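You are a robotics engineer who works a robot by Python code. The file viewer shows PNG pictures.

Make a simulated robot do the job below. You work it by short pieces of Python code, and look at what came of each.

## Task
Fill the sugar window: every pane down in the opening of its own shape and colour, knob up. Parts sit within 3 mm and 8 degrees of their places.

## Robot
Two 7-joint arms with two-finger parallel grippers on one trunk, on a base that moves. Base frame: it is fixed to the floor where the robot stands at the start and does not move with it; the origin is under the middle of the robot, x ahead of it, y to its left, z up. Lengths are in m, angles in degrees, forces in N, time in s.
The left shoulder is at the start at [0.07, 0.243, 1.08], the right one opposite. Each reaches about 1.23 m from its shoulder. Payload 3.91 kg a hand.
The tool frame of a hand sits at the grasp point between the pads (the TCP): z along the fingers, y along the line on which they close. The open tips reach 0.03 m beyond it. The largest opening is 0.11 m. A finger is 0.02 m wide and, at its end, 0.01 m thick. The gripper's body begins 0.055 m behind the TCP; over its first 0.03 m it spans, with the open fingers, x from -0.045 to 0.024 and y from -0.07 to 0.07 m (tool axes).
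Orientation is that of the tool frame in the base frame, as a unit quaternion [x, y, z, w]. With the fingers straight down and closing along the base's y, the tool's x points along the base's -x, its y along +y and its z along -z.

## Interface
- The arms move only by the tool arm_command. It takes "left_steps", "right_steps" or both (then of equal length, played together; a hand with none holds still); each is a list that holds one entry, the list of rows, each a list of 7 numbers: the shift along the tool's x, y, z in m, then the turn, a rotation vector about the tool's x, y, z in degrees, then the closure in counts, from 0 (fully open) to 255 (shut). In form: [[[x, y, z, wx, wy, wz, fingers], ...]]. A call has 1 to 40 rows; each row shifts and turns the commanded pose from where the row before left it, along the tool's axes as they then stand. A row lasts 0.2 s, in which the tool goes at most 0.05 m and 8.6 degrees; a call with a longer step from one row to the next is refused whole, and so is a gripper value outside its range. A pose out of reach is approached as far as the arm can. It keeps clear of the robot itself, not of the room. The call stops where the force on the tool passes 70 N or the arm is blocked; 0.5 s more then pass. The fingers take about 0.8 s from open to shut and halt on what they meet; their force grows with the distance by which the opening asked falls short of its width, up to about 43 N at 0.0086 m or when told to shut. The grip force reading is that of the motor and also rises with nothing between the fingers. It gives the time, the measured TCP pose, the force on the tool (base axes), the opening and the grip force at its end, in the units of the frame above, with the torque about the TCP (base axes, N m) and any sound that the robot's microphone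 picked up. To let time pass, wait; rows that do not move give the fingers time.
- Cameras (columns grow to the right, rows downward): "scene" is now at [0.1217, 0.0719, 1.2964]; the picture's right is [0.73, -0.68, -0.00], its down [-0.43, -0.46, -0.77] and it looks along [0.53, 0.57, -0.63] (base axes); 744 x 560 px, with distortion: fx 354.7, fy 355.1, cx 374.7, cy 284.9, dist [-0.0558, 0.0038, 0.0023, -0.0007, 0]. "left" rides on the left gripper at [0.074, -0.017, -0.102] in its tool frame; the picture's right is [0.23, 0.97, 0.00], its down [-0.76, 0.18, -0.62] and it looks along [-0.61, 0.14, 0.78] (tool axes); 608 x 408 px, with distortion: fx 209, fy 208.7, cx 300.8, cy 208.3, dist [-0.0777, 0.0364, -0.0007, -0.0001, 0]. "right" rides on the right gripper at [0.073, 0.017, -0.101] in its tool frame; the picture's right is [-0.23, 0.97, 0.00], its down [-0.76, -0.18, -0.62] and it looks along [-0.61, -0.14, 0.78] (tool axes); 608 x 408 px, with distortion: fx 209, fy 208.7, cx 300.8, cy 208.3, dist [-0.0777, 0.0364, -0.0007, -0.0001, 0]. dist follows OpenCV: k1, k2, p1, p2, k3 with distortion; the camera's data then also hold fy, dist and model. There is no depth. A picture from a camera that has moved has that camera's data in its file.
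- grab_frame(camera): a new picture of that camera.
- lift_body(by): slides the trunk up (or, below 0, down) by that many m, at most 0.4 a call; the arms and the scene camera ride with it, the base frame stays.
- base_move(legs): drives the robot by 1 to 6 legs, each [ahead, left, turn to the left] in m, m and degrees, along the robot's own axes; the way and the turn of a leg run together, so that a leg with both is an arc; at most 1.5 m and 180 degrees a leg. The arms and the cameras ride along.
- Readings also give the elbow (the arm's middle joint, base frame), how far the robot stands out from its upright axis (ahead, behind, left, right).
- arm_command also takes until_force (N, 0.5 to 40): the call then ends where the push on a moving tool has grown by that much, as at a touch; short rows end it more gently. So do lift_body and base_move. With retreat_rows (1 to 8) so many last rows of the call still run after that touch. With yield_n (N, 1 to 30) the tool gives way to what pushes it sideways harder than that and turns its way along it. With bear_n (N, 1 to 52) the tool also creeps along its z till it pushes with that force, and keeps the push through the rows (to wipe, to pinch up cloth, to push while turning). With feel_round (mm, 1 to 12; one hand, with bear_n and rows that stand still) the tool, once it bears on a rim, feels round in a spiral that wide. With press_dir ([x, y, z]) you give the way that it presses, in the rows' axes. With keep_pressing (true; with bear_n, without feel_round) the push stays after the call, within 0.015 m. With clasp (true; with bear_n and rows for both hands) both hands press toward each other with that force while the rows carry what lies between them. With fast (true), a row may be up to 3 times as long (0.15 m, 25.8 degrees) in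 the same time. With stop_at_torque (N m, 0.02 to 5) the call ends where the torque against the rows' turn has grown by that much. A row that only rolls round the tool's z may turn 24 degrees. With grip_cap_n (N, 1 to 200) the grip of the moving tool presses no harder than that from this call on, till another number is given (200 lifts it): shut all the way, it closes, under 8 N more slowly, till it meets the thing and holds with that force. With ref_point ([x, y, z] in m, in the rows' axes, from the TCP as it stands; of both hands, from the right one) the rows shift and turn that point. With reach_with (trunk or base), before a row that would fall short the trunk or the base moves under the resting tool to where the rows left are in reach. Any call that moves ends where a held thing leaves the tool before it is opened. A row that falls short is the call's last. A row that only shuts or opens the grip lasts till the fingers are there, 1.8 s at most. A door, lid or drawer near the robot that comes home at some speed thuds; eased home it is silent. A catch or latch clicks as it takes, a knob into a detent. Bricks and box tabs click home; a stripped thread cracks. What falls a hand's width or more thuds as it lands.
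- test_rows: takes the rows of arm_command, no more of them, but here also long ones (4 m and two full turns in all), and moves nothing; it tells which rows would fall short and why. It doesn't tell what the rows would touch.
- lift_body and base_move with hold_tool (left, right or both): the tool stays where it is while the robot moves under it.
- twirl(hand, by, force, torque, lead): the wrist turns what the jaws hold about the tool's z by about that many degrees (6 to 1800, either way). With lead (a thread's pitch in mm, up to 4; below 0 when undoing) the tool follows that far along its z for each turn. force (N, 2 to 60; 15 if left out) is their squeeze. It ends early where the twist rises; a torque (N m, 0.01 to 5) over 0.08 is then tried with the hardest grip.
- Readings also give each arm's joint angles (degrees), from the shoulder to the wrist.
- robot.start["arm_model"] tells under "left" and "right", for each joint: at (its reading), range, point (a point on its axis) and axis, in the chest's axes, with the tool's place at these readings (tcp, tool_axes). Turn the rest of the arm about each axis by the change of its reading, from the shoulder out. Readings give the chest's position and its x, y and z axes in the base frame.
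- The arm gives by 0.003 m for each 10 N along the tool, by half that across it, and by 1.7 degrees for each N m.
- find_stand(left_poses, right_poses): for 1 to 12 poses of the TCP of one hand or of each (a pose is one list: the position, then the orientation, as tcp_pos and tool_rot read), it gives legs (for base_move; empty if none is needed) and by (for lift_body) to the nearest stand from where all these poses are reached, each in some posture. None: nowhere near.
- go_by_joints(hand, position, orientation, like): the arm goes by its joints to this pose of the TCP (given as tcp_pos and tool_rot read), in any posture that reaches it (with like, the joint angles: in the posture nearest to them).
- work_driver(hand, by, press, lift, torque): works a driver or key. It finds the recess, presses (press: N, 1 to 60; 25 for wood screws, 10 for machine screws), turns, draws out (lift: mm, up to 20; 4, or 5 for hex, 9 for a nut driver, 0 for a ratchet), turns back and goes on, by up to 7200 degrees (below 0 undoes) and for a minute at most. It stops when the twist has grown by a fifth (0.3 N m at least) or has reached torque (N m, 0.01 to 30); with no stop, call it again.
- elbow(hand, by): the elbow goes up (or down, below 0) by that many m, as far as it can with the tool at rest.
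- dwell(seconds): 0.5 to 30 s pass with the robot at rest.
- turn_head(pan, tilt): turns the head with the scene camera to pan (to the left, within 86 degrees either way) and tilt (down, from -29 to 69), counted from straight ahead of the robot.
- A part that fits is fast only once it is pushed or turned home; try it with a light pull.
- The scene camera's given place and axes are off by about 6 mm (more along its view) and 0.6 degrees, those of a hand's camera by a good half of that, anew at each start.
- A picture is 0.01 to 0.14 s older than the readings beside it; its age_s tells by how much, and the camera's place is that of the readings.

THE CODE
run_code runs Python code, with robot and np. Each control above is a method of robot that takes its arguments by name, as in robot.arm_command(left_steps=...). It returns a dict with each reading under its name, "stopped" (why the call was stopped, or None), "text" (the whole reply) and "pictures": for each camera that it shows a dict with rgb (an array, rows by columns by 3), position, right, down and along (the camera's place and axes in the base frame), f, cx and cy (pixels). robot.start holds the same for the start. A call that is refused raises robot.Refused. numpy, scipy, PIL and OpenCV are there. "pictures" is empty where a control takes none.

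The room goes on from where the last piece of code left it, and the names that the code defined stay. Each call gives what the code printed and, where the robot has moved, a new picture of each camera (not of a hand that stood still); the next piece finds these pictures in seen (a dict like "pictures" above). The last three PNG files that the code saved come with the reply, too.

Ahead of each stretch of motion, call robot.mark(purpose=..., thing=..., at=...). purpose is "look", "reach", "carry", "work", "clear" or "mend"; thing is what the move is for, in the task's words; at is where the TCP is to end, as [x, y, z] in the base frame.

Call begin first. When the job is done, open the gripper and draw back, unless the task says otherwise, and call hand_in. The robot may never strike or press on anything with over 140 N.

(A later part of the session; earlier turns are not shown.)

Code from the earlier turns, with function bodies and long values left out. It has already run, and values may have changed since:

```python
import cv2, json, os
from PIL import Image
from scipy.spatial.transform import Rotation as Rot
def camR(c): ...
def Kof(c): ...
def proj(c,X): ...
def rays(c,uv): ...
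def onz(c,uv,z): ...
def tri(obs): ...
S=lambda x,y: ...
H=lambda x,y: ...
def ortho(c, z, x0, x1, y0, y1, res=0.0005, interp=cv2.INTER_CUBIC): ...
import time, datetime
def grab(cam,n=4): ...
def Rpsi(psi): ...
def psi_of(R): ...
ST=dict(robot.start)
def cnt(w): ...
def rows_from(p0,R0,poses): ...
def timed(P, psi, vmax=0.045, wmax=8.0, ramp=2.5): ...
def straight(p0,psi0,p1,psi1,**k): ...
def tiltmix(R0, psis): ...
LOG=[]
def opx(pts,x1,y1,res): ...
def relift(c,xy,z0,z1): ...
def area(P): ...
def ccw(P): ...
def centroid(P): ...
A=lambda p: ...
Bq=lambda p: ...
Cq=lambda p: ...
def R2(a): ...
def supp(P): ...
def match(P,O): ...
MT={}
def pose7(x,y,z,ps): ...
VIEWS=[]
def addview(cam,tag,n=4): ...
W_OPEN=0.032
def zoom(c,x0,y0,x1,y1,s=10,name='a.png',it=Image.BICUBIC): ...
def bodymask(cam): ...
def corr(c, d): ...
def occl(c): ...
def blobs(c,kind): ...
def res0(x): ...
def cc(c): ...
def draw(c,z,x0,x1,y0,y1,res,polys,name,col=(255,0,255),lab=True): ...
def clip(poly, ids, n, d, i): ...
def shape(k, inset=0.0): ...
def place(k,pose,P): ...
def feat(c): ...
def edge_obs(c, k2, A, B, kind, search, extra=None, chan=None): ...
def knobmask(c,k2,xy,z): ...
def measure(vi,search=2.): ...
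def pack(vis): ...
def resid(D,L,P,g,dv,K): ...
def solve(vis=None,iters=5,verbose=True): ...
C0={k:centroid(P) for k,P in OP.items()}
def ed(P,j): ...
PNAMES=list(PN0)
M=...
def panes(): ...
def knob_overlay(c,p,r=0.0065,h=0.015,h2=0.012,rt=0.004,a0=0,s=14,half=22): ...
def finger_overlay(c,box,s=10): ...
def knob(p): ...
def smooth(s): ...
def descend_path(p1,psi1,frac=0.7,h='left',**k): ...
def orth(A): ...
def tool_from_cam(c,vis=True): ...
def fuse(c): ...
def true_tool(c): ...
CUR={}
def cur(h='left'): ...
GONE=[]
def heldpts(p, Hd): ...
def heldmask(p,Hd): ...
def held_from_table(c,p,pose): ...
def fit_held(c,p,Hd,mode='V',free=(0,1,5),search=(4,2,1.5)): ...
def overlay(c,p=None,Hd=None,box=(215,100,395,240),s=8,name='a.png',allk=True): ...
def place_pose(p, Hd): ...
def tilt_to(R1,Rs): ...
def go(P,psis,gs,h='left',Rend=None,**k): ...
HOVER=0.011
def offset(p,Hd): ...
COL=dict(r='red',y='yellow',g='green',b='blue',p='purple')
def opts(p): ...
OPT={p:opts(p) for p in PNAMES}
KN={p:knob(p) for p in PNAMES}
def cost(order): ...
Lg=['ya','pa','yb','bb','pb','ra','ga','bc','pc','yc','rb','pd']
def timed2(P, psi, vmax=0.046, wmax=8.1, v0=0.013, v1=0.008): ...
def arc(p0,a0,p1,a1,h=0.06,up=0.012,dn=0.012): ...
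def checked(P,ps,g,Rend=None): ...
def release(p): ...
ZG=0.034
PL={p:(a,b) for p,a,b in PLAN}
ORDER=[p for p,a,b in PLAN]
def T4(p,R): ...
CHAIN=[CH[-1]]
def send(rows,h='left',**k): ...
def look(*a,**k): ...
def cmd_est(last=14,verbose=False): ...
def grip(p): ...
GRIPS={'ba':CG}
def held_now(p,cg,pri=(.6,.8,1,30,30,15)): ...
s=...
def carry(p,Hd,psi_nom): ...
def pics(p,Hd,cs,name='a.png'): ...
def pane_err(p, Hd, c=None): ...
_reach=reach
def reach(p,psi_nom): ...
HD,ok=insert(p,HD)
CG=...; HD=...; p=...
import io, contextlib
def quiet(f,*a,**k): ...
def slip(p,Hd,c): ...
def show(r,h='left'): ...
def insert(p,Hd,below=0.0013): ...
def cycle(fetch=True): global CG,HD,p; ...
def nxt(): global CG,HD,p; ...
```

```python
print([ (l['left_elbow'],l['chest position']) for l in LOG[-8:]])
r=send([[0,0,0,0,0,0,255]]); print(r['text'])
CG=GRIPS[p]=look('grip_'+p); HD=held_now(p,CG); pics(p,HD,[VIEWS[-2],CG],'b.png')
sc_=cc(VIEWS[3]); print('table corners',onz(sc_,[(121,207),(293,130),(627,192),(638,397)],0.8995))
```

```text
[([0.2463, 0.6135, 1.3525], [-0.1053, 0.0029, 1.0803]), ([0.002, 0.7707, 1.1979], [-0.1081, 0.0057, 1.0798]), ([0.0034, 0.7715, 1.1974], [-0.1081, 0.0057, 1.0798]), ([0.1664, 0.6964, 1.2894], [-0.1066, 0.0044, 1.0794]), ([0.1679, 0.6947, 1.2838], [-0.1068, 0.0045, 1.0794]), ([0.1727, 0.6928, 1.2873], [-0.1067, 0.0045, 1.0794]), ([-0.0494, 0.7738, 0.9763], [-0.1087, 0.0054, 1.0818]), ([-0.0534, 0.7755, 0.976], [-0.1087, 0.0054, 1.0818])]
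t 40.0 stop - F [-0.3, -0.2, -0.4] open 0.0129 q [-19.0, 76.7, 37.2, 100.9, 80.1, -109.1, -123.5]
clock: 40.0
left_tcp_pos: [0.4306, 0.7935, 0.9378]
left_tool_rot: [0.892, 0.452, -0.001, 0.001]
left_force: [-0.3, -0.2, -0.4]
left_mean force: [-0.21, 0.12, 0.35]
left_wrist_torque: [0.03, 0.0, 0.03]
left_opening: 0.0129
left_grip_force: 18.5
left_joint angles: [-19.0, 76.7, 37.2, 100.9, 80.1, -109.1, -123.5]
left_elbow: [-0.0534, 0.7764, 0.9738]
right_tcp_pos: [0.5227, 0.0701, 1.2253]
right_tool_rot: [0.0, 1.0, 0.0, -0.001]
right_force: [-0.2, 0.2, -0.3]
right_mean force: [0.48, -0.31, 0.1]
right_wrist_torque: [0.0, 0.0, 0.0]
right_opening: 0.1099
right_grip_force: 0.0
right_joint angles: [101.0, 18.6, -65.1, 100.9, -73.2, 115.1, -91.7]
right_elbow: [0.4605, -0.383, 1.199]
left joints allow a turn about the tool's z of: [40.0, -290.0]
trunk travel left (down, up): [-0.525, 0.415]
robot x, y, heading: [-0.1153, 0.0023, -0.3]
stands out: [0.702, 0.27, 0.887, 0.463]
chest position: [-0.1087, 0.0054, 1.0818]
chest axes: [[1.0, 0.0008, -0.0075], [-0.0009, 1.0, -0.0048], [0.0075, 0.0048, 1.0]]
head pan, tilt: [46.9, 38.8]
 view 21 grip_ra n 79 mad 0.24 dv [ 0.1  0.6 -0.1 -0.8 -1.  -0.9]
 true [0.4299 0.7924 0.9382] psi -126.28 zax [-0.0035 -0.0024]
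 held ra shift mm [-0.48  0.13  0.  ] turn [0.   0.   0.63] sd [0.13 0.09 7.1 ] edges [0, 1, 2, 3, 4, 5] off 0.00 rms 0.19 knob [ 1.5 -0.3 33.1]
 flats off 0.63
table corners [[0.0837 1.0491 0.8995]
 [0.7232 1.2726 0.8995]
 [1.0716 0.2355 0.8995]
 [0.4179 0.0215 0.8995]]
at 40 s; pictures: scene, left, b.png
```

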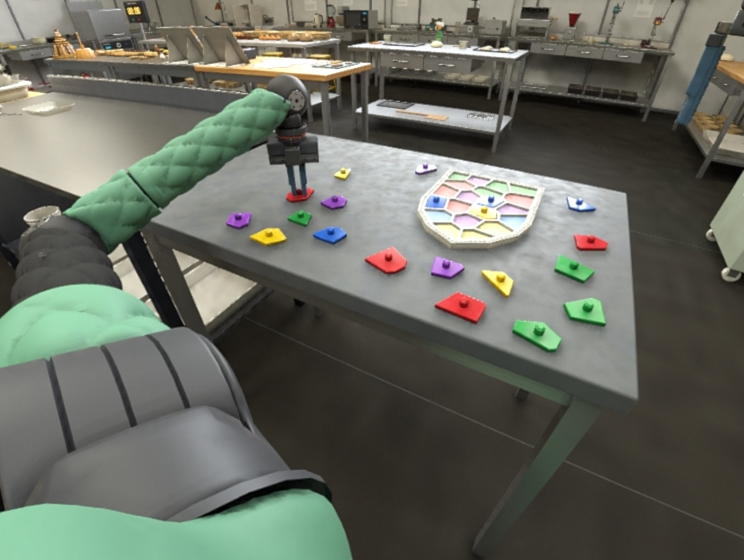

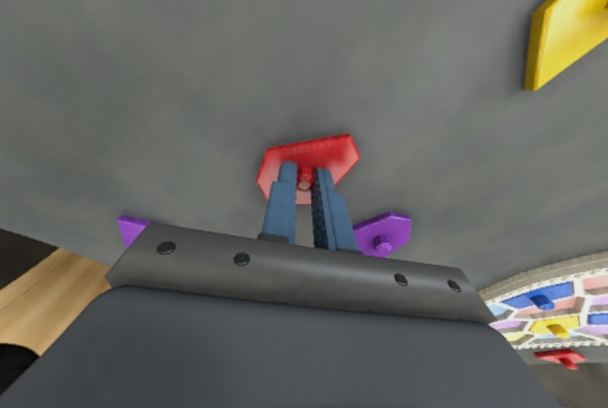

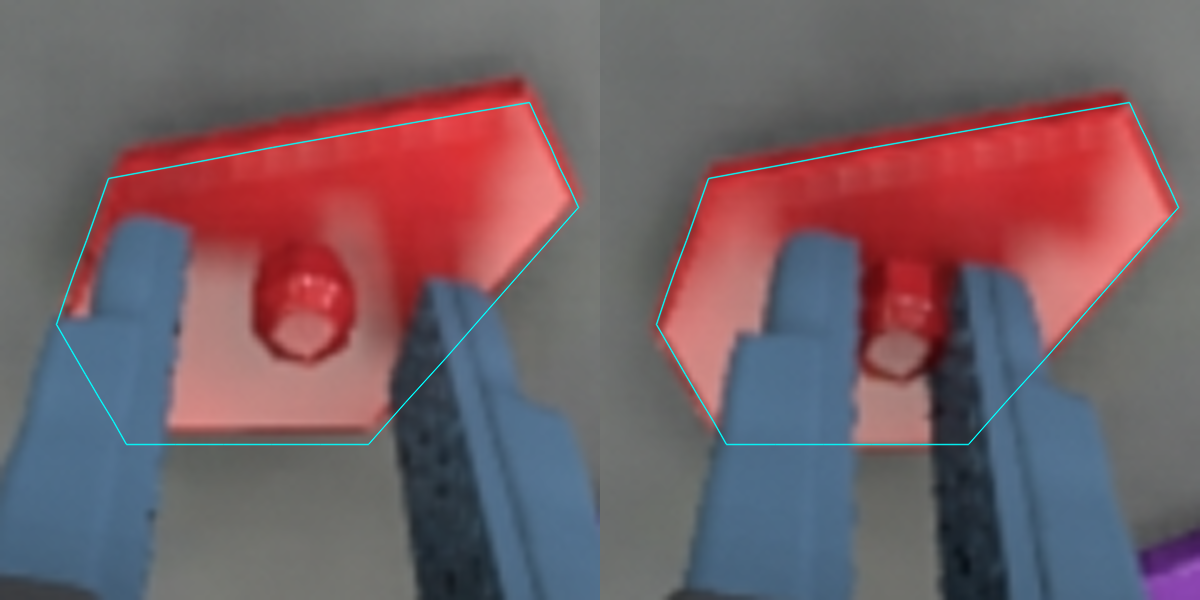

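```python
t,R=place_pose(p,HD); p0,R0=cmd_est(); P,ps=arc(p0,psi_of(R0),t+[0,0,HOVER],psi_of(R))
CUR['left']=(p0,R0); rows=rows_from(p0,R0,list(zip(P,tiltmix(R0,ps),[255]*len(P))))
tr=robot.test_rows(left_steps=[rows]); print({k:v for k,v in tr.items() if k!='pictures'})
for l in LOG: print(l['clock'],l['left_tcp_pos'],l['left_elbow'],l['left_joint angles'])
cmd_est(verbose=True);
```

```text
{'stopped': None, 'text': 'every row is in reach', 'every row is in reach': ''}
4.7 [0.574, 0.6453, 1.0006] [0.0749, 0.7348, 1.2784] [-23.4, 113.7, 17.7, 98.3, 110.2, -79.4, -14.9]
6.2 [0.5793, 0.6474, 0.9561] [0.087, 0.7371, 1.256] [-28.4, 112.7, 19.5, 98.3, 108.0, -76.6, -33.3]
7.8 [0.5826, 0.6437, 0.9375] [0.0951, 0.7383, 1.2516] [-30.3, 113.0, 19.5, 98.3, 107.8, -74.8, -32.5]
10.4 [0.5823, 0.6444, 0.9408] [0.0946, 0.7367, 1.2554] [-30.1, 112.9, 19.5, 98.3, 107.8, -74.9, -32.6]
12.9 [0.7257, 0.4383, 0.9569] [0.2745, 0.6119, 1.3136] [-49.3, 134.8, 35.4, 90.0, 118.9, -69.1, -46.2]
14.6 [0.7265, 0.4382, 0.947] [0.2781, 0.61, 1.3119] [-50.0, 134.8, 35.3, 90.0, 118.6, -68.4, -46.1]
15.1 [0.7269, 0.4398, 0.9471] [0.2767, 0.6088, 1.3105] [-50.1, 134.9, 35.3, 89.8, 118.7, -68.4, -45.7]
17.6 [0.6658, 0.7026, 0.9401] [0.1702, 0.7045, 1.2598] [-43.1, 119.5, 26.5, 81.3, 114.5, -74.2, -52.4]
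19.0 [0.668, 0.7033, 0.94] [0.1703, 0.7038, 1.2594] [-43.4, 119.7, 26.6, 80.9, 114.4, -73.8, -52.5]
22.0 [0.6696, 0.4214, 0.9593] [0.2418, 0.6148, 1.3516] [-41.6, 135.1, 27.7, 99.4, 120.2, -64.5, 3.0]
23.9 [0.6696, 0.4219, 0.9474] [0.2418, 0.6126, 1.3497] [-42.4, 135.0, 27.6, 99.5, 119.8, -63.7, 3.1]
24.6 [0.6692, 0.4219, 0.9479] [0.2463, 0.6135, 1.3525] [-42.4, 134.9, 27.6, 99.5, 119.9, -63.8, 3.0]
27.0 [0.4812, 0.6127, 0.9403] [0.002, 0.7707, 1.1979] [-6.0, 102.8, 3.1, 113.0, 100.3, -81.7, -14.8]
29.3 [0.4826, 0.6128, 0.9392] [0.0034, 0.7715, 1.1974] [-5.7, 102.7, 2.9, 113.0, 100.3, -81.9, -14.9]
32.5 [0.6301, 0.5255, 0.9574] [0.1664, 0.6964, 1.2894] [-39.5, 121.4, 29.9, 100.0, 111.8, -72.6, -92.4]
34.7 [0.6278, 0.5247, 0.9473] [0.1679, 0.6947, 1.2838] [-40.2, 121.3, 29.6, 100.4, 111.2, -71.6, -92.0]
35.8 [0.6296, 0.5257, 0.9461] [0.1727, 0.6928, 1.2873] [-40.3, 121.6, 29.6, 100.2, 111.4, -71.9, -92.0]
38.6 [0.4291, 0.7929, 0.9416] [-0.0494, 0.7738, 0.9763] [-19.0, 76.7, 37.7, 101.1, 80.0, -109.4, -123.6]
39.4 [0.4304, 0.7936, 0.9381] [-0.0534, 0.7755, 0.976] [-19.0, 76.6, 37.4, 101.0, 80.0, -109.1, -123.6]
40.0 [0.4306, 0.7935, 0.9378] [-0.0534, 0.7764, 0.9738] [-19.0, 76.7, 37.2, 100.9, 80.1, -109.1, -123.5]
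   grip_ba [ 0.63  0.11 -0.07] [ 0.04 -0.03  0.01]
   over_ba [-0.36 -0.38 -1.3 ] [-0.02 -0.13 -0.04]
   in_ba [-0.32  0.19  0.22] [-0.1  -0.14 -0.3 ]
   at_ya [-1.44 -0.49 -0.84] [-0.07  0.25 -0.13]
   grip_ya [-0.5  -0.1  -0.15] [ 0.26 -0.06 -0.19]
   over_ya [ 0.12 -0.36 -0.78] [ 0.26 -0.24 -0.09]
   in_ya [0.35 0.19 0.26] [ 0.16 -0.14 -0.06]
   at_bb [ 1.64  0.29 -0.88] [-0.15 -0.02 -0.03]
   grip_bb [ 1.01  0.42 -0.21] [-0.18 -0.06 -0.13]
   over_bb [ 0.48  0.84 -0.26] [-0.36 -0.01  0.07]
   in_bb [-0.1   0.55  0.79] [-0.38 -0.03  0.11]
   at_ra [-1.26 -0.49  2.09] [ 0.06 -0.13  0.11]
   grip_ra [-0.25 -0.77  1.13] [-0.18  0.16  0.19]
at 40 s; pictures: scene
```

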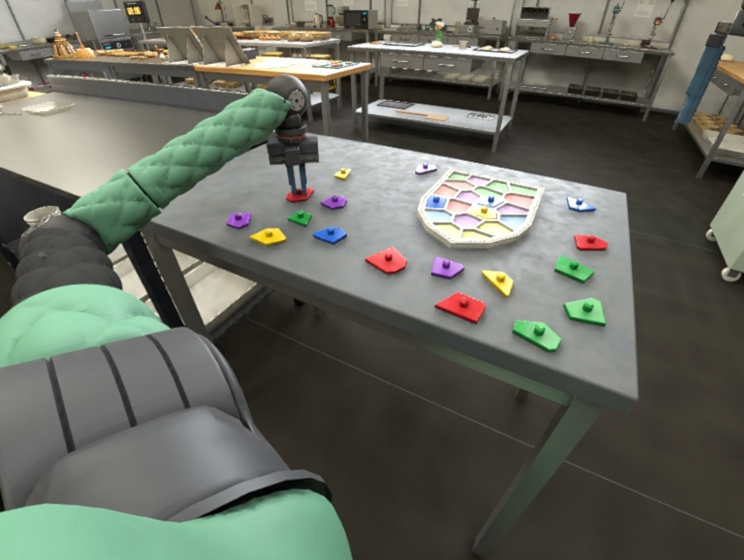

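```python
AM=robot.start['arm_model']['left']; Aq=np.array(AM['at']); Ap=np.array(AM['point']); Aa=np.array(AM['axis']); Aa/=np.linalg.norm(Aa,axis=1,keepdims=True)
def fk(q,l=None):
    l=l or ST; C=np.array(l['chest axes']).T; c0=np.array(l['chest position']); T=T4(c0,C); pts=[];ax=[]
    for j in range(7):
        pts.append(T[:3,:3]@Ap[j]+T[:3,3]); ax.append(T[:3,:3]@Aa[j])
        Rj=Rot.from_rotvec(Aa[j]*np.radians(q[j]-Aq[j])).as_matrix(); T=T@T4(Ap[j]-Rj@Ap[j],Rj)
    return T[:3,:3]@AM['tcp']+T[:3,3],T[:3,:3]@orth(np.array(AM['tool_axes']).T),np.array(pts),np.array(ax)
def simik(q,P,ps,sub=3):
    q=np.array(q,float); out=[]; p0,R0,_,_=fk(q); a0=psi_of(R0); PP=np.r_[[p0],P]; aa=np.r_[a0,ps]
    for i in range(len(P)):
        for f in np.linspace(0,1,sub+1)[1:]:
            pt=PP[i]+(PP[i+1]-PP[i])*f; Rt=Rpsi(aa[i]+(aa[i+1]-aa[i])*f)
            for _ in range(2):
                x,R,pts,ax=fk(q); J=np.r_[np.cross(ax,x-pts).T,ax.T]; e=np.r_[pt-x,Rot.from_matrix(Rt@R.T).as_rotvec()]
                q+=np.degrees(J.T@np.linalg.solve(J@J.T+1e-6*np.eye(6),e))
        out.append((q.copy(),fk(q)[2]))
    return out
for i,j in((3,4),(6,7),(8,9),(11,12),(13,14),(16,17)):
    a,b=LOG[i],LOG[j]; pa=np.array(a['left_tcp_pos']); pb=np.array(b['left_tcp_pos']); f=lambda l:psi_of(Rot.from_quat(l['left_tool_rot']).as_matrix())
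    o=simik(a['left_joint angles'],*arc(pa,f(a),pb,f(b))); print(o[-1][0].round(0),o[-1][1][3].round(3),'| real',b['left_joint angles'],b['left_elbow'])
for q,pts in simik(ST['left_joint angles'],P,ps): print(q.round(0),pts[3].round(3))
```

```text
[-51. 136.  35.  88. 120. -69. -47.] [0.284 0.607 1.311] | real [-49.3, 134.8, 35.4, 90.0, 118.9, -69.1, -46.2] [0.2745, 0.6119, 1.3136]
[-46. 120.  28.  79. 115. -73. -54.] [0.182 0.702 1.257] | real [-43.1, 119.5, 26.5, 81.3, 114.5, -74.2, -52.4] [0.1702, 0.7045, 1.2598]
[-43. 136.  28.  98. 121. -64.   2.] [0.251 0.609 1.35 ] | real [-41.6, 135.1, 27.7, 99.4, 120.2, -64.5, 3.0] [0.2418, 0.6148, 1.3516]
[-10. 104.   5. 112. 101. -80. -16.] [0.011 0.767 1.209] | real [-6.0, 102.8, 3.1, 113.0, 100.3, -81.7, -14.8] [0.002, 0.7707, 1.1979]
[-42. 122.  30.  98. 112. -72. -93.] [0.179 0.69  1.289] | real [-39.5, 121.4, 29.9, 100.0, 111.8, -72.6, -92.4] [0.1664, 0.6964, 1.2894]
[ -12.   75.   31.  100.   78. -111. -125.] [-0.041  0.771  0.96 ] | real [-19.0, 76.7, 37.7, 101.1, 80.0, -109.4, -123.6] [-0.0494, 0.7738, 0.9763]
[ -18.   79.   36.   99.   82. -108. -123.] [-0.045  0.778  0.995]
[ -17.   84.   32.   98.   86. -105. -114.] [-0.029  0.783  1.036]
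[ -18.   90.   29.   98.   91. -100. -104.] [-0.012  0.784  1.085]
[-21.  95.  27.  97.  96. -95. -95.] [0.008 0.78  1.134]
[-25. 101.  27.  96. 100. -91. -86.] [0.031 0.771 1.175]
[-28. 105.  27.  94. 103. -87. -78.] [0.057 0.76  1.207]
[-32. 110.  28.  93. 106. -84. -69.] [0.084 0.747 1.233]
[-35. 113.  29.  91. 109. -82. -61.] [0.112 0.732 1.254]
[-38. 117.  30.  89. 112. -80. -53.] [0.139 0.716 1.271]
[-40. 121.  30.  87. 114. -78. -45.] [0.167 0.698 1.284]
[-43. 124.  31.  85. 117. -76. -38.] [0.194 0.68  1.294]
[-46. 128.  31.  82. 119. -75. -30.] [0.221 0.66  1.301]
[-48. 131.  32.  79. 121. -74. -23.] [0.248 0.639 1.305]
[-51. 134.  32.  77. 123. -72. -17.] [0.272 0.621 1.304]
[-52. 134.  32.  76. 123. -71. -14.] [0.282 0.615 1.299]
[-53. 134.  32.  77. 123. -70. -14.] [0.284 0.616 1.295]
at 40 s; pictures: none, as the robot has not moved
```

```python
TAB=np.array([[0.0837,1.0491],[0.7232,1.2726],[1.0716,0.2355],[0.4179,0.0215]],np.float32)
RNG=np.array(AM['range'])
def armcheck(q0,P,ps):
    o=simik(q0,P,ps,2); worst=9; mg=999
    for q,pts in o:
        for X in np.r_[np.linspace(pts[1],pts[3],6),np.linspace(pts[3],pts[5],8)]:
            dh=max(0,-cv2.pointPolygonTest(TAB,(float(X[0]),float(X[1])),True)); worst=min(worst,np.hypot(dh,max(0,X[2]-0.92)))
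        mg=min(mg,np.minimum(q-RNG[:,0],RNG[:,1]-q).min())
    return worst,mg,o[-1]
def checked(P,ps,g,Rend=None):
    p0,R0=cur(); rows=rows_from(p0,R0,list(zip(P,tiltmix(R0,ps),[g]*len(P))))
    assert len(rows)<=40,len(rows)
    t=robot.test_rows(left_steps=[rows])['text']; assert t.startswith('every row'),t
    w,mg,(q,pts)=armcheck(ST['left_joint angles'],P,ps); print(' arm: table clearance %.2f, joint margin %.0f, elbow'%(w,mg),pts[3].round(2))
    assert w>0.14,'arm near the table'
def grip(p):
    t,R=cur(); kn=R.T@(np.r_[knob(p),M['g'][0]]-t)
    assert abs(kn[0])<.007 and abs(kn[1])<.007 and .0305<kn[2]<.040,kn
    d=[.8*kn[0] if abs(kn[0])>.0035 else 0,.8*kn[1] if abs(kn[1])>.002 else 0,.75*(kn[2]-ZG) if abs(kn[2]-ZG)>.0017 else 0]
    rows=([[*d,0,0,0,cnt(W_OPEN)]] if any(d) else [])+[[0,0,0,0,0,0,255]]
    r=send(rows,grip_cap_n=20); GONE.append(p)
    assert .011<r['left_opening']<.0145 and r['left_grip_force']>12
    return look('grip_'+p)
def dry(names_):
    q=ST['left_joint angles']; pos,R=cur(); a=psi_of(R)
    for i,n in enumerate(names_):
        for leg,(t,b) in enumerate(((np.r_[knob(n),.9395],PL[n][0]),(np.r_[C0[MT[n][0]],.947],PL[n][1]))):
            if i==0 and leg==0 and n in GONE: continue
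            w,mg,(q,pts)=armcheck(q,*arc(pos,a,t,b)); pos,a=t,b; print(n,leg,'%.2f %.0f'%(w,mg),q.round(0),pts[3].round(2))
dry(ORDER[ORDER.index(p):])
cycle()
```

```text
ra 1 0.14 7 [-53. 135.  32.  77. 123. -69. -14.] [0.29 0.62 1.29]
pa 0 0.21 5 [-61. 133.  35.  58. 125. -75. -42.] [0.3  0.63 1.24]
pa 1 0.22 6 [-54. 138.  39.  89. 119. -68. -42.] [0.31 0.59 1.31]
bc 0 0.11 -1 [ -12.   71.   31.  125.   84. -116.  -43.] [-0.05  0.76  0.92]
bc 1 0.12 -1 [-38. 121.  28. 107. 110. -70. -86.] [0.16 0.7  1.29]
pb 0 0.16 15 [  -8.   85.   17.  105.   88. -100. -100.] [-0.02  0.78  1.04]
pb 1 0.17 10 [-36. 137.  17. 106. 124. -57.  91.] [0.22 0.6  1.39]
ga 0 0.21 10 [ 17. 120. -35. 116. 111. -65.  66.] [-0.09  0.72  1.33]
ga 1 0.22 7 [-59. 136.  35.  67. 125. -72. -21.] [0.31 0.6  1.27]
yb 0 0.21 9 [-36. 112.  19.  77. 112. -76.  -4.] [0.11 0.74 1.24]
yb 1 0.22 20 [-42. 127.  33. 112. 111. -67. -31.] [0.2  0.66 1.32]
yc 0 0.11 -18 [ -16.   55.   50.  126.   75. -132.  -16.] [-0.1  0.7  0.8]
yc 1 0.11 -18 [-50. 129.  42. 105. 110. -71.  13.] [0.24 0.65 1.29]
pd 0 0.21 15 [-38. 116.  35. 129. 103. -73.  38.] [0.13 0.72 1.27]
pd 1 0.22 -0 [ -66.  134.   52.   67.  114.  -78. -103.] [0.33 0.61 1.22]
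pc 0 0.14 -6 [ -37.   61.   64.  115.   77. -120. -123.] [-0.17  0.73  0.89]
pc 1 0.15 -6 [-55. 128.  43.  88. 112. -74.  42.] [0.26 0.65 1.26]
rb 0 0.21 11 [-29.  97.  32. 133.  96. -88.  85.] [0.02 0.78 1.14]
rb 1 0.22 0 [-66. 137.  55.  78. 111. -77. -90.] [0.34 0.59 1.23]
yd 0 0.21 2 [-50. 125.  48. 126. 104. -71. -20.] [0.23 0.67 1.28]
yd 1 0.22 17 [-48. 115.  44. 113. 103. -78. -32.] [0.16 0.72 1.23]
rc 0 0.21 6 [-42. 120.  43. 138. 102. -72.  36.] [0.17 0.7  1.28]
rc 1 0.22 6 [-58. 121.  49.  88. 107. -79. -95.] [0.22 0.69 1.23]
gb 0 0.21 10 [-52. 134.  53. 134. 104. -68. -40.] [0.28 0.61 1.31]
gb 1 0.22 8 [-54. 139.  32.  79. 125. -67.  80.] [0.31 0.58 1.31]
gc 0 0.21 -4 [-43. 151.  38. 120. 119. -53. 106.] [0.31 0.48 1.42]
gc 1 0.22 -4 [-66. 137.  52.  69. 114. -78. -54.] [0.34 0.59 1.23]
gd 0 0.21 1 [-52. 144.  44. 108. 115. -63.  50.] [0.33 0.54 1.34]
gd 1 0.22 2 [-64. 145.  43.  66. 124. -73.  35.] [0.38 0.53 1.26]
bd 0 0.21 -10 [-67. 157.  42.  59. 129. -72.  63.] [0.43 0.44 1.26]
bd 1 0.22 -10 [-55. 134.  45.  97. 113. -71.  10.] [0.29 0.61 1.29]
rd 0 0.21 -2 [-59. 149.  47.  90. 119. -67.  35.] [0.37 0.5  1.31]
rd 1 0.22 -2 [-57. 119.  51.  98. 104. -79. -86.] [0.21 0.7  1.22]
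 arm: table clearance 0.14, joint margin 7, elbow [0.28 0.61 1.3 ]
carry ra 16 rows to [0.7573 0.5484 0.9566] psi -126.5 -> -26.2
t 44.2 stop - F [0.3, -0.7, -0.7] open 0.0129 q [-50.8, 133.1, 32.3, 78.8, 121.8, -70.9, -13.2]
 view 22 over_ra n 133 mad 0.13 dv [-1.  -0.3 -0.1  0.3  1.2  0.5]
 true [0.7574 0.5491 0.9568] psi -26.40 zax [ 0.0015 -0.0016]
 held ra shift mm [-0.51  0.11  0.  ] turn [0.   0.   0.54] sd [0.14 0.1  7.49] edges [0, 1, 2, 3, 4, 5] off -0.01 rms 0.19 knob [ 1.6 -0.3 33.1]
 flats off 0.54
 to go mm [ -0.04  -0.57 -11.3 ] deg 0.15
 slip check mm [ 0.51 -0.36] deg 0.29
 pane lacks mm [  0.02  -0.63 -11.29] deg 0.15
t 46.2 stop stopped in row 7 (left hand): the force on the tool changed  F [0.1, 0.4, 0.6] open 0.0129 q [-51.4, 133.0, 32.2, 79.1, 121.4, -70.1, -12.9]
 view 23 in_ra n 121 mad 0.13 dv [-0.   0.3  0.8 -0.8  0.2  1.2]
 true [0.7561 0.549  0.9456] psi -26.40 zax [ 0.0016 -0.0009]
 SEAT ra off mm [ 1.14 -0.47] deg 0.15 over frame 0.07 mm
 slip check mm [-0.06 -0.06] deg -0.00
t 46.8 stop - F [-0.5, -0.1, 0.2] open 0.0321 q [-51.5, 133.0, 32.3, 79.0, 121.5, -70.2, -13.1]
 arm: table clearance 0.21, joint margin 5, elbow [0.3  0.63 1.24]
reach pa 7 rows to [0.7846 0.6904 0.9391] psi -38.7
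t 49.4 stop - F [0.4, -0.9, -0.1] open 0.0321 q [-58.9, 130.8, 36.0, 60.9, 122.3, -75.6, -40.5]
 view 24 at_pa n 85 mad 0.17 dv [ 0.5 -0.4  0.  -1.1 -0.3  0.9]
 true [0.7848 0.6904 0.9409] psi -38.60 zax [-0.0022 -0.0015]
 knob in tool [ 0.1 -0.1 35.7] flats off -0.1
t 51.2 stop - F [-0.1, 0.2, 0.4] open 0.0132 q [-59.0, 130.7, 36.1, 61.0, 122.3, -75.4, -40.6]
 view 25 grip_pa n 75 mad 0.12 dv [-0.2 -0.8  0.6  0.3  0.   0.9]
 true [0.7846 0.6904 0.939 ] psi -38.65 zax [-0.0008 -0.0027]
 held pa shift mm [-0.18  0.45  0.  ] turn [0.   0.   0.65] sd [0.09 0.14 6.5 ] edges [0, 1, 2, 3, 4] off -0.06 rms 0.18 knob [-0.2  0.1 33.9]
 flats off 0.65
at 51 s; pictures: scene, left, a.png, b.png
```

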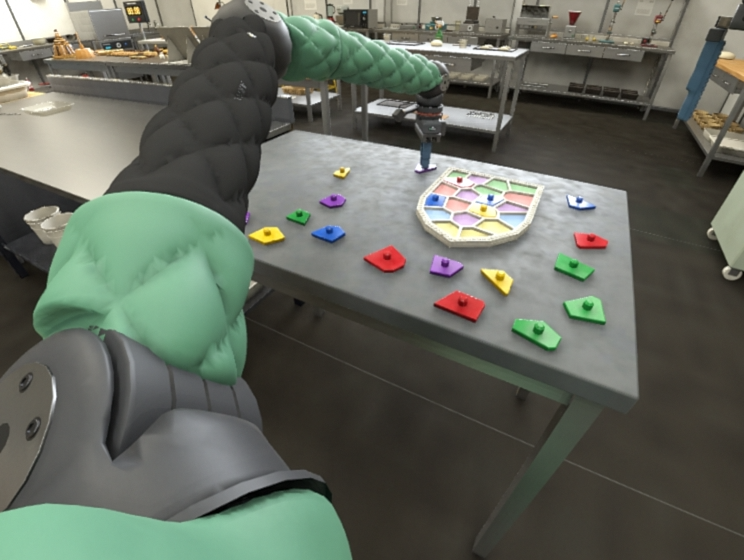

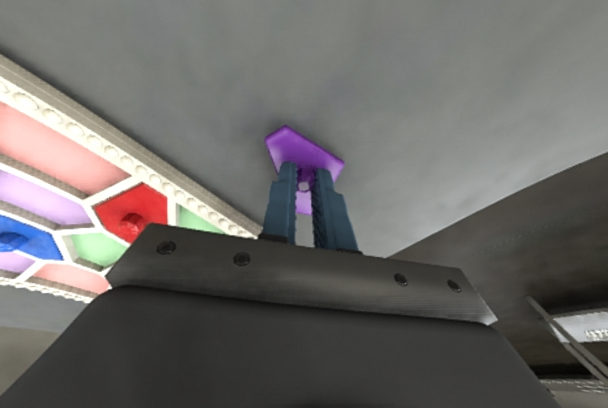

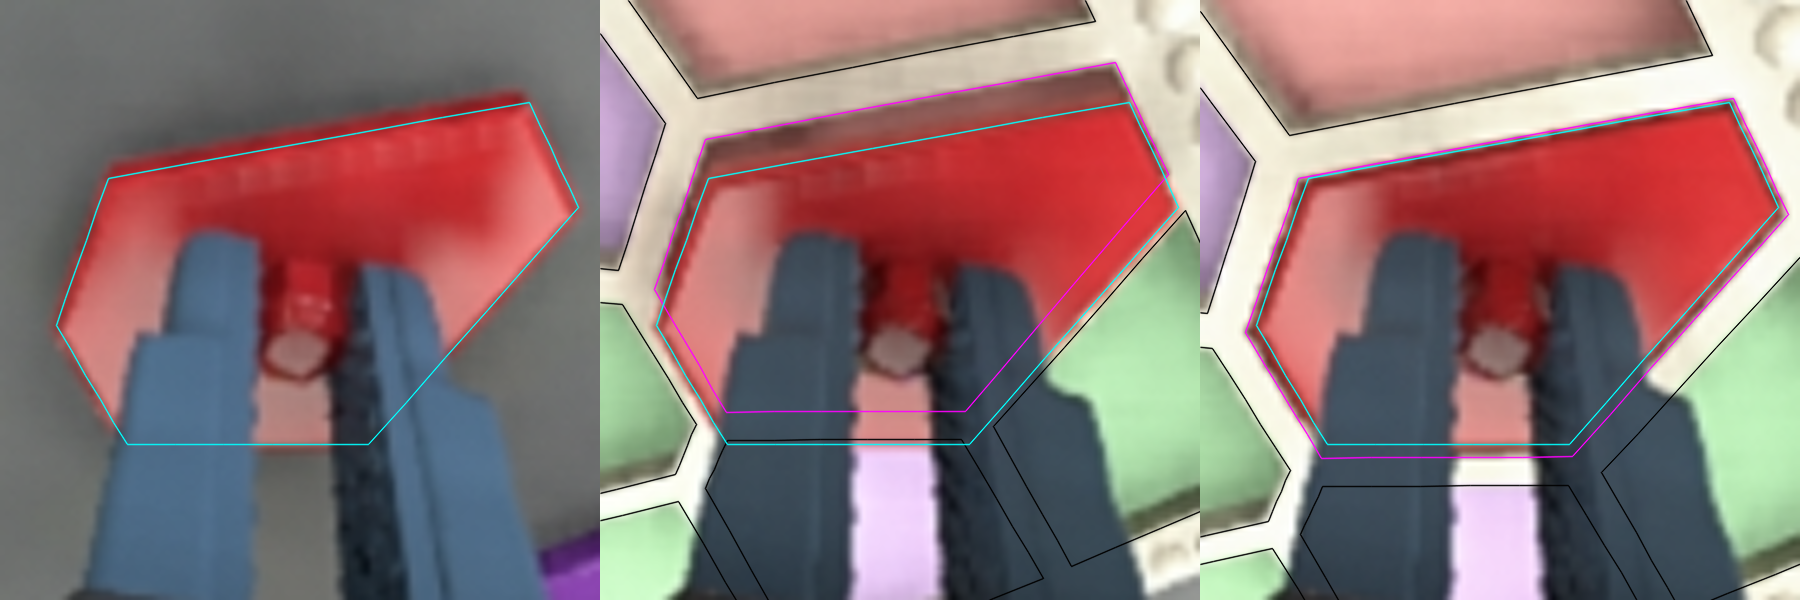

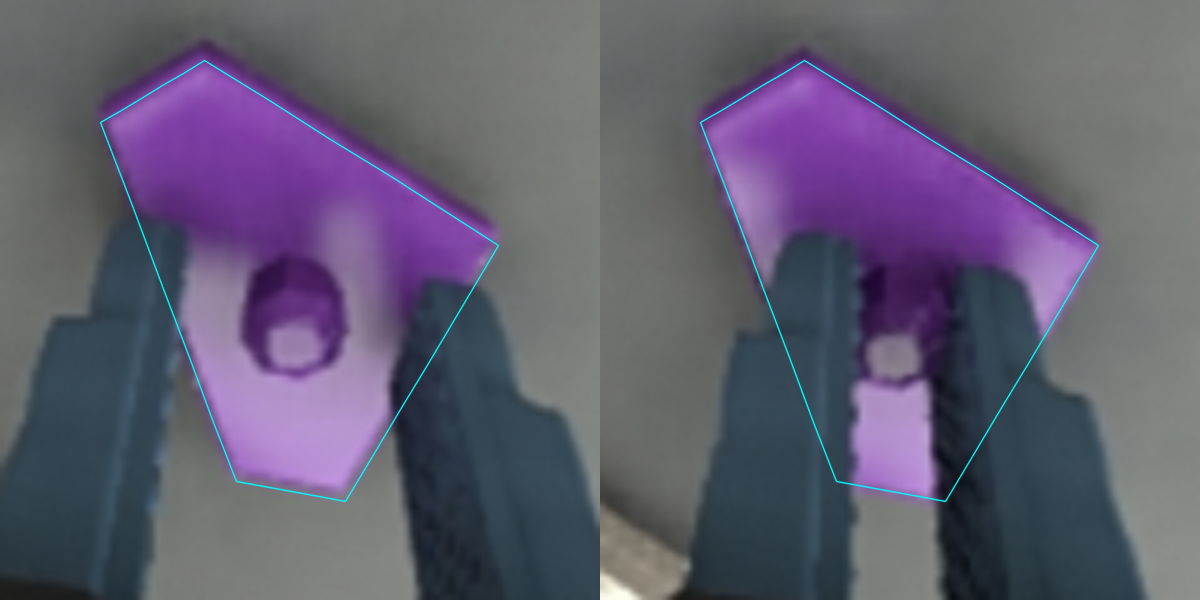

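```python
Kx=np.array([[[0,-a[2],a[1]],[a[2],0,-a[0]],[-a[1],a[0],0]] for a in Aa]); Kx2=Kx@Kx; TA=orth(np.array(AM['tool_axes']).T); TP=np.array(AM['tcp'])
def fk(q,l=None):
    l=l or ST; R=np.array(l['chest axes']).T; t=np.array(l['chest position']); a=np.radians(q-Aq)
    Rs=np.eye(3)+np.sin(a)[:,None,None]*Kx+(1-np.cos(a))[:,None,None]*Kx2; pts=np.empty((7,3)); ax=np.empty((7,3))
    for j in range(7):
        pts[j]=R@Ap[j]+t; ax[j]=R@Aa[j]; R=R@Rs[j]; t=pts[j]-R@Ap[j]
    return R@TP+t,R@TA,pts,ax
def simik(q,P,ps,sub=2):
    q=np.array(q,float); out=[]; x,R,pts,ax=fk(q); PP=np.r_[[x],P]; aa=np.radians(np.r_[psi_of(R),ps])
    for i in range(len(P)):
        for f in np.arange(1,sub+1)/sub:
            pt=PP[i]+(PP[i+1]-PP[i])*f; a=aa[i]+(aa[i+1]-aa[i])*f; c_,s_=np.cos(a),np.sin(a); E=np.array([[-c_,-s_,0],[-s_,c_,0],[0,0,-1]])@R.T
            d=x-pts; J=np.r_[[ax[:,1]*d[:,2]-ax[:,2]*d[:,1],ax[:,2]*d[:,0]-ax[:,0]*d[:,2],ax[:,0]*d[:,1]-ax[:,1]*d[:,0]],ax.T]
            e=np.r_[pt-x,(E[2,1]-E[1,2])/2,(E[0,2]-E[2,0])/2,(E[1,0]-E[0,1])/2]
            q=q+np.degrees(J.T@np.linalg.solve(J@J.T+1e-6*np.eye(6),e)); x,R,pts,ax=fk(q)
        out.append((q,pts))
    return out
def legcost(q,pos,a,t,b):
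    P,ps=arc(pos,a,t,b); o=simik(q,P,ps,1); Q=np.array([u[0] for u in o]); mg=np.minimum(Q-RNG[:,0],RNG[:,1]-Q).min()
    return len(P)+max(0,8-mg)*.6+max(0,1.03-min(u[1][3][2] for u in o))*30,Q[-1]
def replan(rest,q,pos,a,beam=14,tmax=200):
    B=[(0,q,pos,a,[])]; t0=time.time()
    for step in range(len(rest)):
        N=[]
        for c0,q,pos,a,h in B:
            left=[n for n in rest if n not in [u[0] for u in h]]; cand=[n for n in left if n in Lg] or left
            for n in cand:
                t=np.r_[KN[n],.9395]; t2=np.r_[C0[MT[n][0]],.947]
                for pk,pl in sorted(OPT[n],key=lambda o:abs(o[0]-a))[:3]:
                    c1,q1=legcost(q,pos,a,t,pk); c2,q2=legcost(q1,t,pk,t2,pl)
                    N.append((c0+c1+c2-BASE[n],q2,t2,pl,h+[(n,pk,pl)]))
        B=sorted(N,key=lambda u:u[0])[:beam]
    print(time.time()-t0); return B[0]
KN={n:knob(n) for n in PNAMES}; TH={n:M['P'][i,2] for i,n in enumerate(PNAMES)}; OPT={n:opts(n) for n in PNAMES}
rest=ORDER[ORDER.index(p)+1:]
c1,q1=legcost(ST['left_joint angles'],cur()[0],psi_of(cur()[1]),np.r_[C0[MT[p][0]],.947],PL[p][1])
BASE={}
for n in rest:
    t=np.r_[KN[n],.9395]; t2=np.r_[C0[MT[n][0]],.947]; v=[]
    for pk,pl in OPT[n]:
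        a_,qa=legcost(q1,np.r_[C0[MT[p][0]],.947],PL[p][1],t,pk); b_,_=legcost(qa,t,pk,t2,pl); v.append(a_+b_)
    BASE[n]=min(v)
bst=replan(rest,q1,np.r_[C0[MT[p][0]],.947],PL[p][1],beam=8); print(bst[0],[(n,round(a),round(b)) for n,a,b in bst[4]])
```

```text
6.099442958831787
-59.83566383805056 [('bc', 21, -27), ('pc', -76, 63), ('ga', 58, -27), ('yb', 47, -27), ('rb', 39, -117), ('pb', -113, 63), ('pd', 31, -72), ('yc', -26, -27), ('rd', -7, -117), ('gb', -117, 63), ('gc', 43, -72), ('bd', -47, -117), ('yd', -80, -72), ('rc', -30, -117), ('gd', -93, -72)]
at 51 s; pictures: none, as the robot has not moved
```

```python
bst=replan(rest,q1,np.r_[C0[MT[p][0]],.947],PL[p][1],beam=50); print(bst[0])
ORDER=ORDER[:ORDER.index(p)+1]+[u[0] for u in bst[4]]; PL.update({n:(a,b) for n,a,b in bst[4]})
print([(n,round(PL[n][0]),round(PL[n][1])) for n in ORDER])
dry(ORDER[ORDER.index(p):])
def checked(P,ps,g,Rend=None):
    p0,R0=cur(); rows=rows_from(p0,R0,list(zip(P,tiltmix(R0,ps),[g]*len(P))))
    assert len(rows)<=40,len(rows)
    t=robot.test_rows(left_steps=[rows])['text']; assert t.startswith('every row'),t
    w,mg,(q,pts)=armcheck(ST['left_joint angles'],P,ps); print(' arm: table clearance %.2f, joint margin %.0f, elbow'%(w,mg),pts[3].round(2))
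    assert w>0.11,'arm near the table'
cycle()
```

```text
42.021785259246826
-125.617660661001
[('ya', -58, -27), ('bb', -38, -117), ('ra', -126, -27), ('pa', -38, -72), ('bc', 21, -27), ('yb', 2, -72), ('pc', -76, 63), ('rb', 39, -117), ('ga', -32, -117), ('pb', -113, 63), ('pd', 31, -72), ('yc', -26, -27), ('rd', 38, -72), ('gc', -2, -117), ('bd', -47, -117), ('gb', -117, 63), ('gd', 42, 63), ('yd', 10, 18), ('rc', 15, -72)]
pa 1 0.22 6 [-54. 137.  41.  90. 117. -69. -42.] [0.31 0.59 1.3 ]
bc 0 0.21 10 [ 25. 110. -31. 125. 102. -76.  45.] [-0.09  0.76  1.25]
bc 1 0.22 19 [-35. 124.  23. 107. 113. -67.   3.] [0.16 0.68 1.32]
yb 0 0.21 23 [-34. 113.  15.  77. 114. -75.  -4.] [0.11 0.74 1.24]
yb 1 0.22 19 [-40. 128.  31. 113. 112. -66. -31.] [0.2  0.66 1.32]
pc 0 0.11 -18 [ -19.   56.   57.  115.   68. -131.  -82.] [-0.11  0.71  0.81]
pc 1 0.00 -18 [  54.   42.  -22.   88.   56. -126.   82.] [0.31 0.59 0.86]
rb 0 0.00 -23 [  21.   52.    5.  133.   79. -135.   83.] [0.11 0.67 0.78]
rb 1 0.00 -21 [  68.   40.  -44.   79.   65. -115.  -91.] [0.36 0.57 0.94]
ga 0 0.01 -7 [ 28. 114. -40. 116. 105. -73. -22.] [-0.11  0.75  1.26]
ga 1 0.00 -16 [  65.   43.  -32.   67.   54. -116. -111.] [0.34 0.6  0.93]
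pb 0 0.01 -9 [   6.   75.   12.  105.   80. -112. -101.] [0.01 0.77 0.95]
pb 1 0.00 -22 [  44.   38.  -12.  106.   57. -136.   91.] [0.28 0.57 0.79]
pd 0 0.00 -30 [  33.   39.   -7.  129.   71. -142.   80.] [0.22 0.58 0.75]
pd 1 0.00 -29 [  68.   42.  -40.   68.   60. -114.  -60.] [0.35 0.59 0.95]
yc 0 0.02 -7 [ 55. 117. -61. 126. 101. -79. -14.] [-0.21  0.74  1.22]
yc 1 0.03 -0 [  63.   54.  -47.  106.   80. -113.   17.] [0.27 0.66 0.95]
rd 0 0.00 -4 [  68.   33.  -50.   90.   69. -116.   84.] [0.4  0.51 0.92]
rd 1 0.01 -3 [  65.   61.  -50.   98.   80. -109.  -40.] [0.23 0.7  0.98]
gc 0 0.00 -3 [  65.   39.  -54.  120.   82. -116.   72.] [0.37 0.56 0.91]
gc 1 0.00 -3 [  77.   45.  -60.   70.   74. -106.  -97.] [0.35 0.6  1.01]
bd 0 0.08 5 [  78.   28.  -58.   60.   67. -107.  -21.] [0.44 0.47 1.  ]
bd 1 0.06 2 [  71.   50.  -56.   97.   79. -110.  -76.] [0.31 0.64 0.98]
gb 0 0.02 0 [  67.   47.  -56.  134.   89. -112.  -35.] [0.32 0.62 0.94]
gb 1 0.03 1 [  71.   49.  -53.   80.   73. -110.   87.] [0.32 0.63 0.98]
gd 0 0.02 -1 [  68.   41.  -55.  108.   79. -114.  102.] [0.36 0.58 0.94]
gd 1 0.02 -1 [  76.   39.  -56.   66.   69. -108.   84.] [0.39 0.56 1.  ]
yd 0 0.03 -0 [  63.   56.  -51.  126.   87. -111.   74.] [0.26 0.68 0.95]
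yd 1 0.04 1 [  62.   66.  -48.  114.   86. -108.   61.] [0.18 0.73 0.99]
rc 0 0.05 2 [  61.   63.  -49.  138.   92. -109.   86.] [0.2  0.71 0.97]
rc 1 0.05 2 [  68.   60.  -51.   88.   78. -108.  -49.] [0.24 0.7  0.99]
 arm: table clearance 0.23, joint margin 6, elbow [0.3  0.59 1.3 ]
carry pa 11 rows to [0.732  0.3875 0.9574] psi -38.7 -> -71.1
t 53.9 stop - F [0.0, -0.3, -0.4] open 0.0132 q [-51.7, 136.8, 39.6, 90.9, 117.6, -69.7, -40.4]
 view 26 over_pa n 176 mad 0.09 dv [ 0.2 -0.6  0.8 -0.8 -0.5  0.2]
 true [0.732  0.3875 0.957 ] psi -71.00 zax [0.001 0.004]
 held pa shift mm [-0.19  0.44  0.  ] turn [0.   0.   0.65] sd [0.1  0.14 6.61] edges [0, 1, 2, 3, 4] off -0.07 rms 0.20 knob [-0.2  0.1 33.9]
 flats off 0.65
 to go mm [  0.01   0.03 -10.51] deg -0.14
 slip check mm [0.08 0.21] deg -0.65
 pane lacks mm [ -0.1   -0.17 -10.5 ] deg -0.14
t 55.6 stop - F [0.7, -0.6, 2.6] open 0.0132 q [-52.4, 136.8, 39.5, 90.9, 117.4, -68.9, -40.3]
 view 27 in_pa n 169 mad 0.09 dv [-0.2  0.2 -0.1 -0.6 -0.1 -0.3]
 true [0.7325 0.3873 0.9467] psi -70.97 zax [0.0008 0.0024]
 SEAT pa off mm [-0.61  0.13] deg -0.08 over frame 0.28 mm
 slip check mm [-0.25  0.06] deg -0.57
t 56.2 stop - F [-0.1, -0.3, 0.5] open 0.032 q [-52.5, 136.7, 39.5, 91.0, 117.4, -68.9, -40.3]
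 arm: table clearance 0.21, joint margin 10, elbow [-0.09  0.76  1.24]
reach bc 15 rows to [0.3726 0.5926 0.9391] psi 21.1
t 60.2 stop - F [-0.6, 0.0, 0.1] open 0.032 q [24.9, 111.4, -31.2, 126.0, 103.0, -74.7, 45.3]
 view 28 at_bc n 108 mad 0.19 dv [-0.1  0.2  0.3 -0.1 -0.3 -0.6]
 true [0.372  0.5931 0.9388] psi 21.12 zax [ 0.0001 -0.0041]
 knob in tool [-0.2 -0.6 33.8] flats off -0.2
t 61.9 stop - F [0.5, 0.1, 0.4] open 0.0132 q [24.9, 111.4, -31.1, 126.1, 103.1, -74.8, 45.4]
 view 29 grip_bc n 101 mad 0.19 dv [-0.1 -0.3  0.3 -0.  -0.7  0.2]
 true [0.3716 0.5919 0.94  ] psi 21.19 zax [ 0.0003 -0.0037]
 held bc shift mm [0.77 0.28 0.  ] turn [ 0.    0.   -0.28] sd [0.11 0.1  6.7 ] edges [0, 1, 3, 4, 5] off 0.17 rms 0.21 knob [-0.2 -0.1 34.9]
 flats off -0.28
at 62 s; pictures: scene, left, a.png, b.png
```

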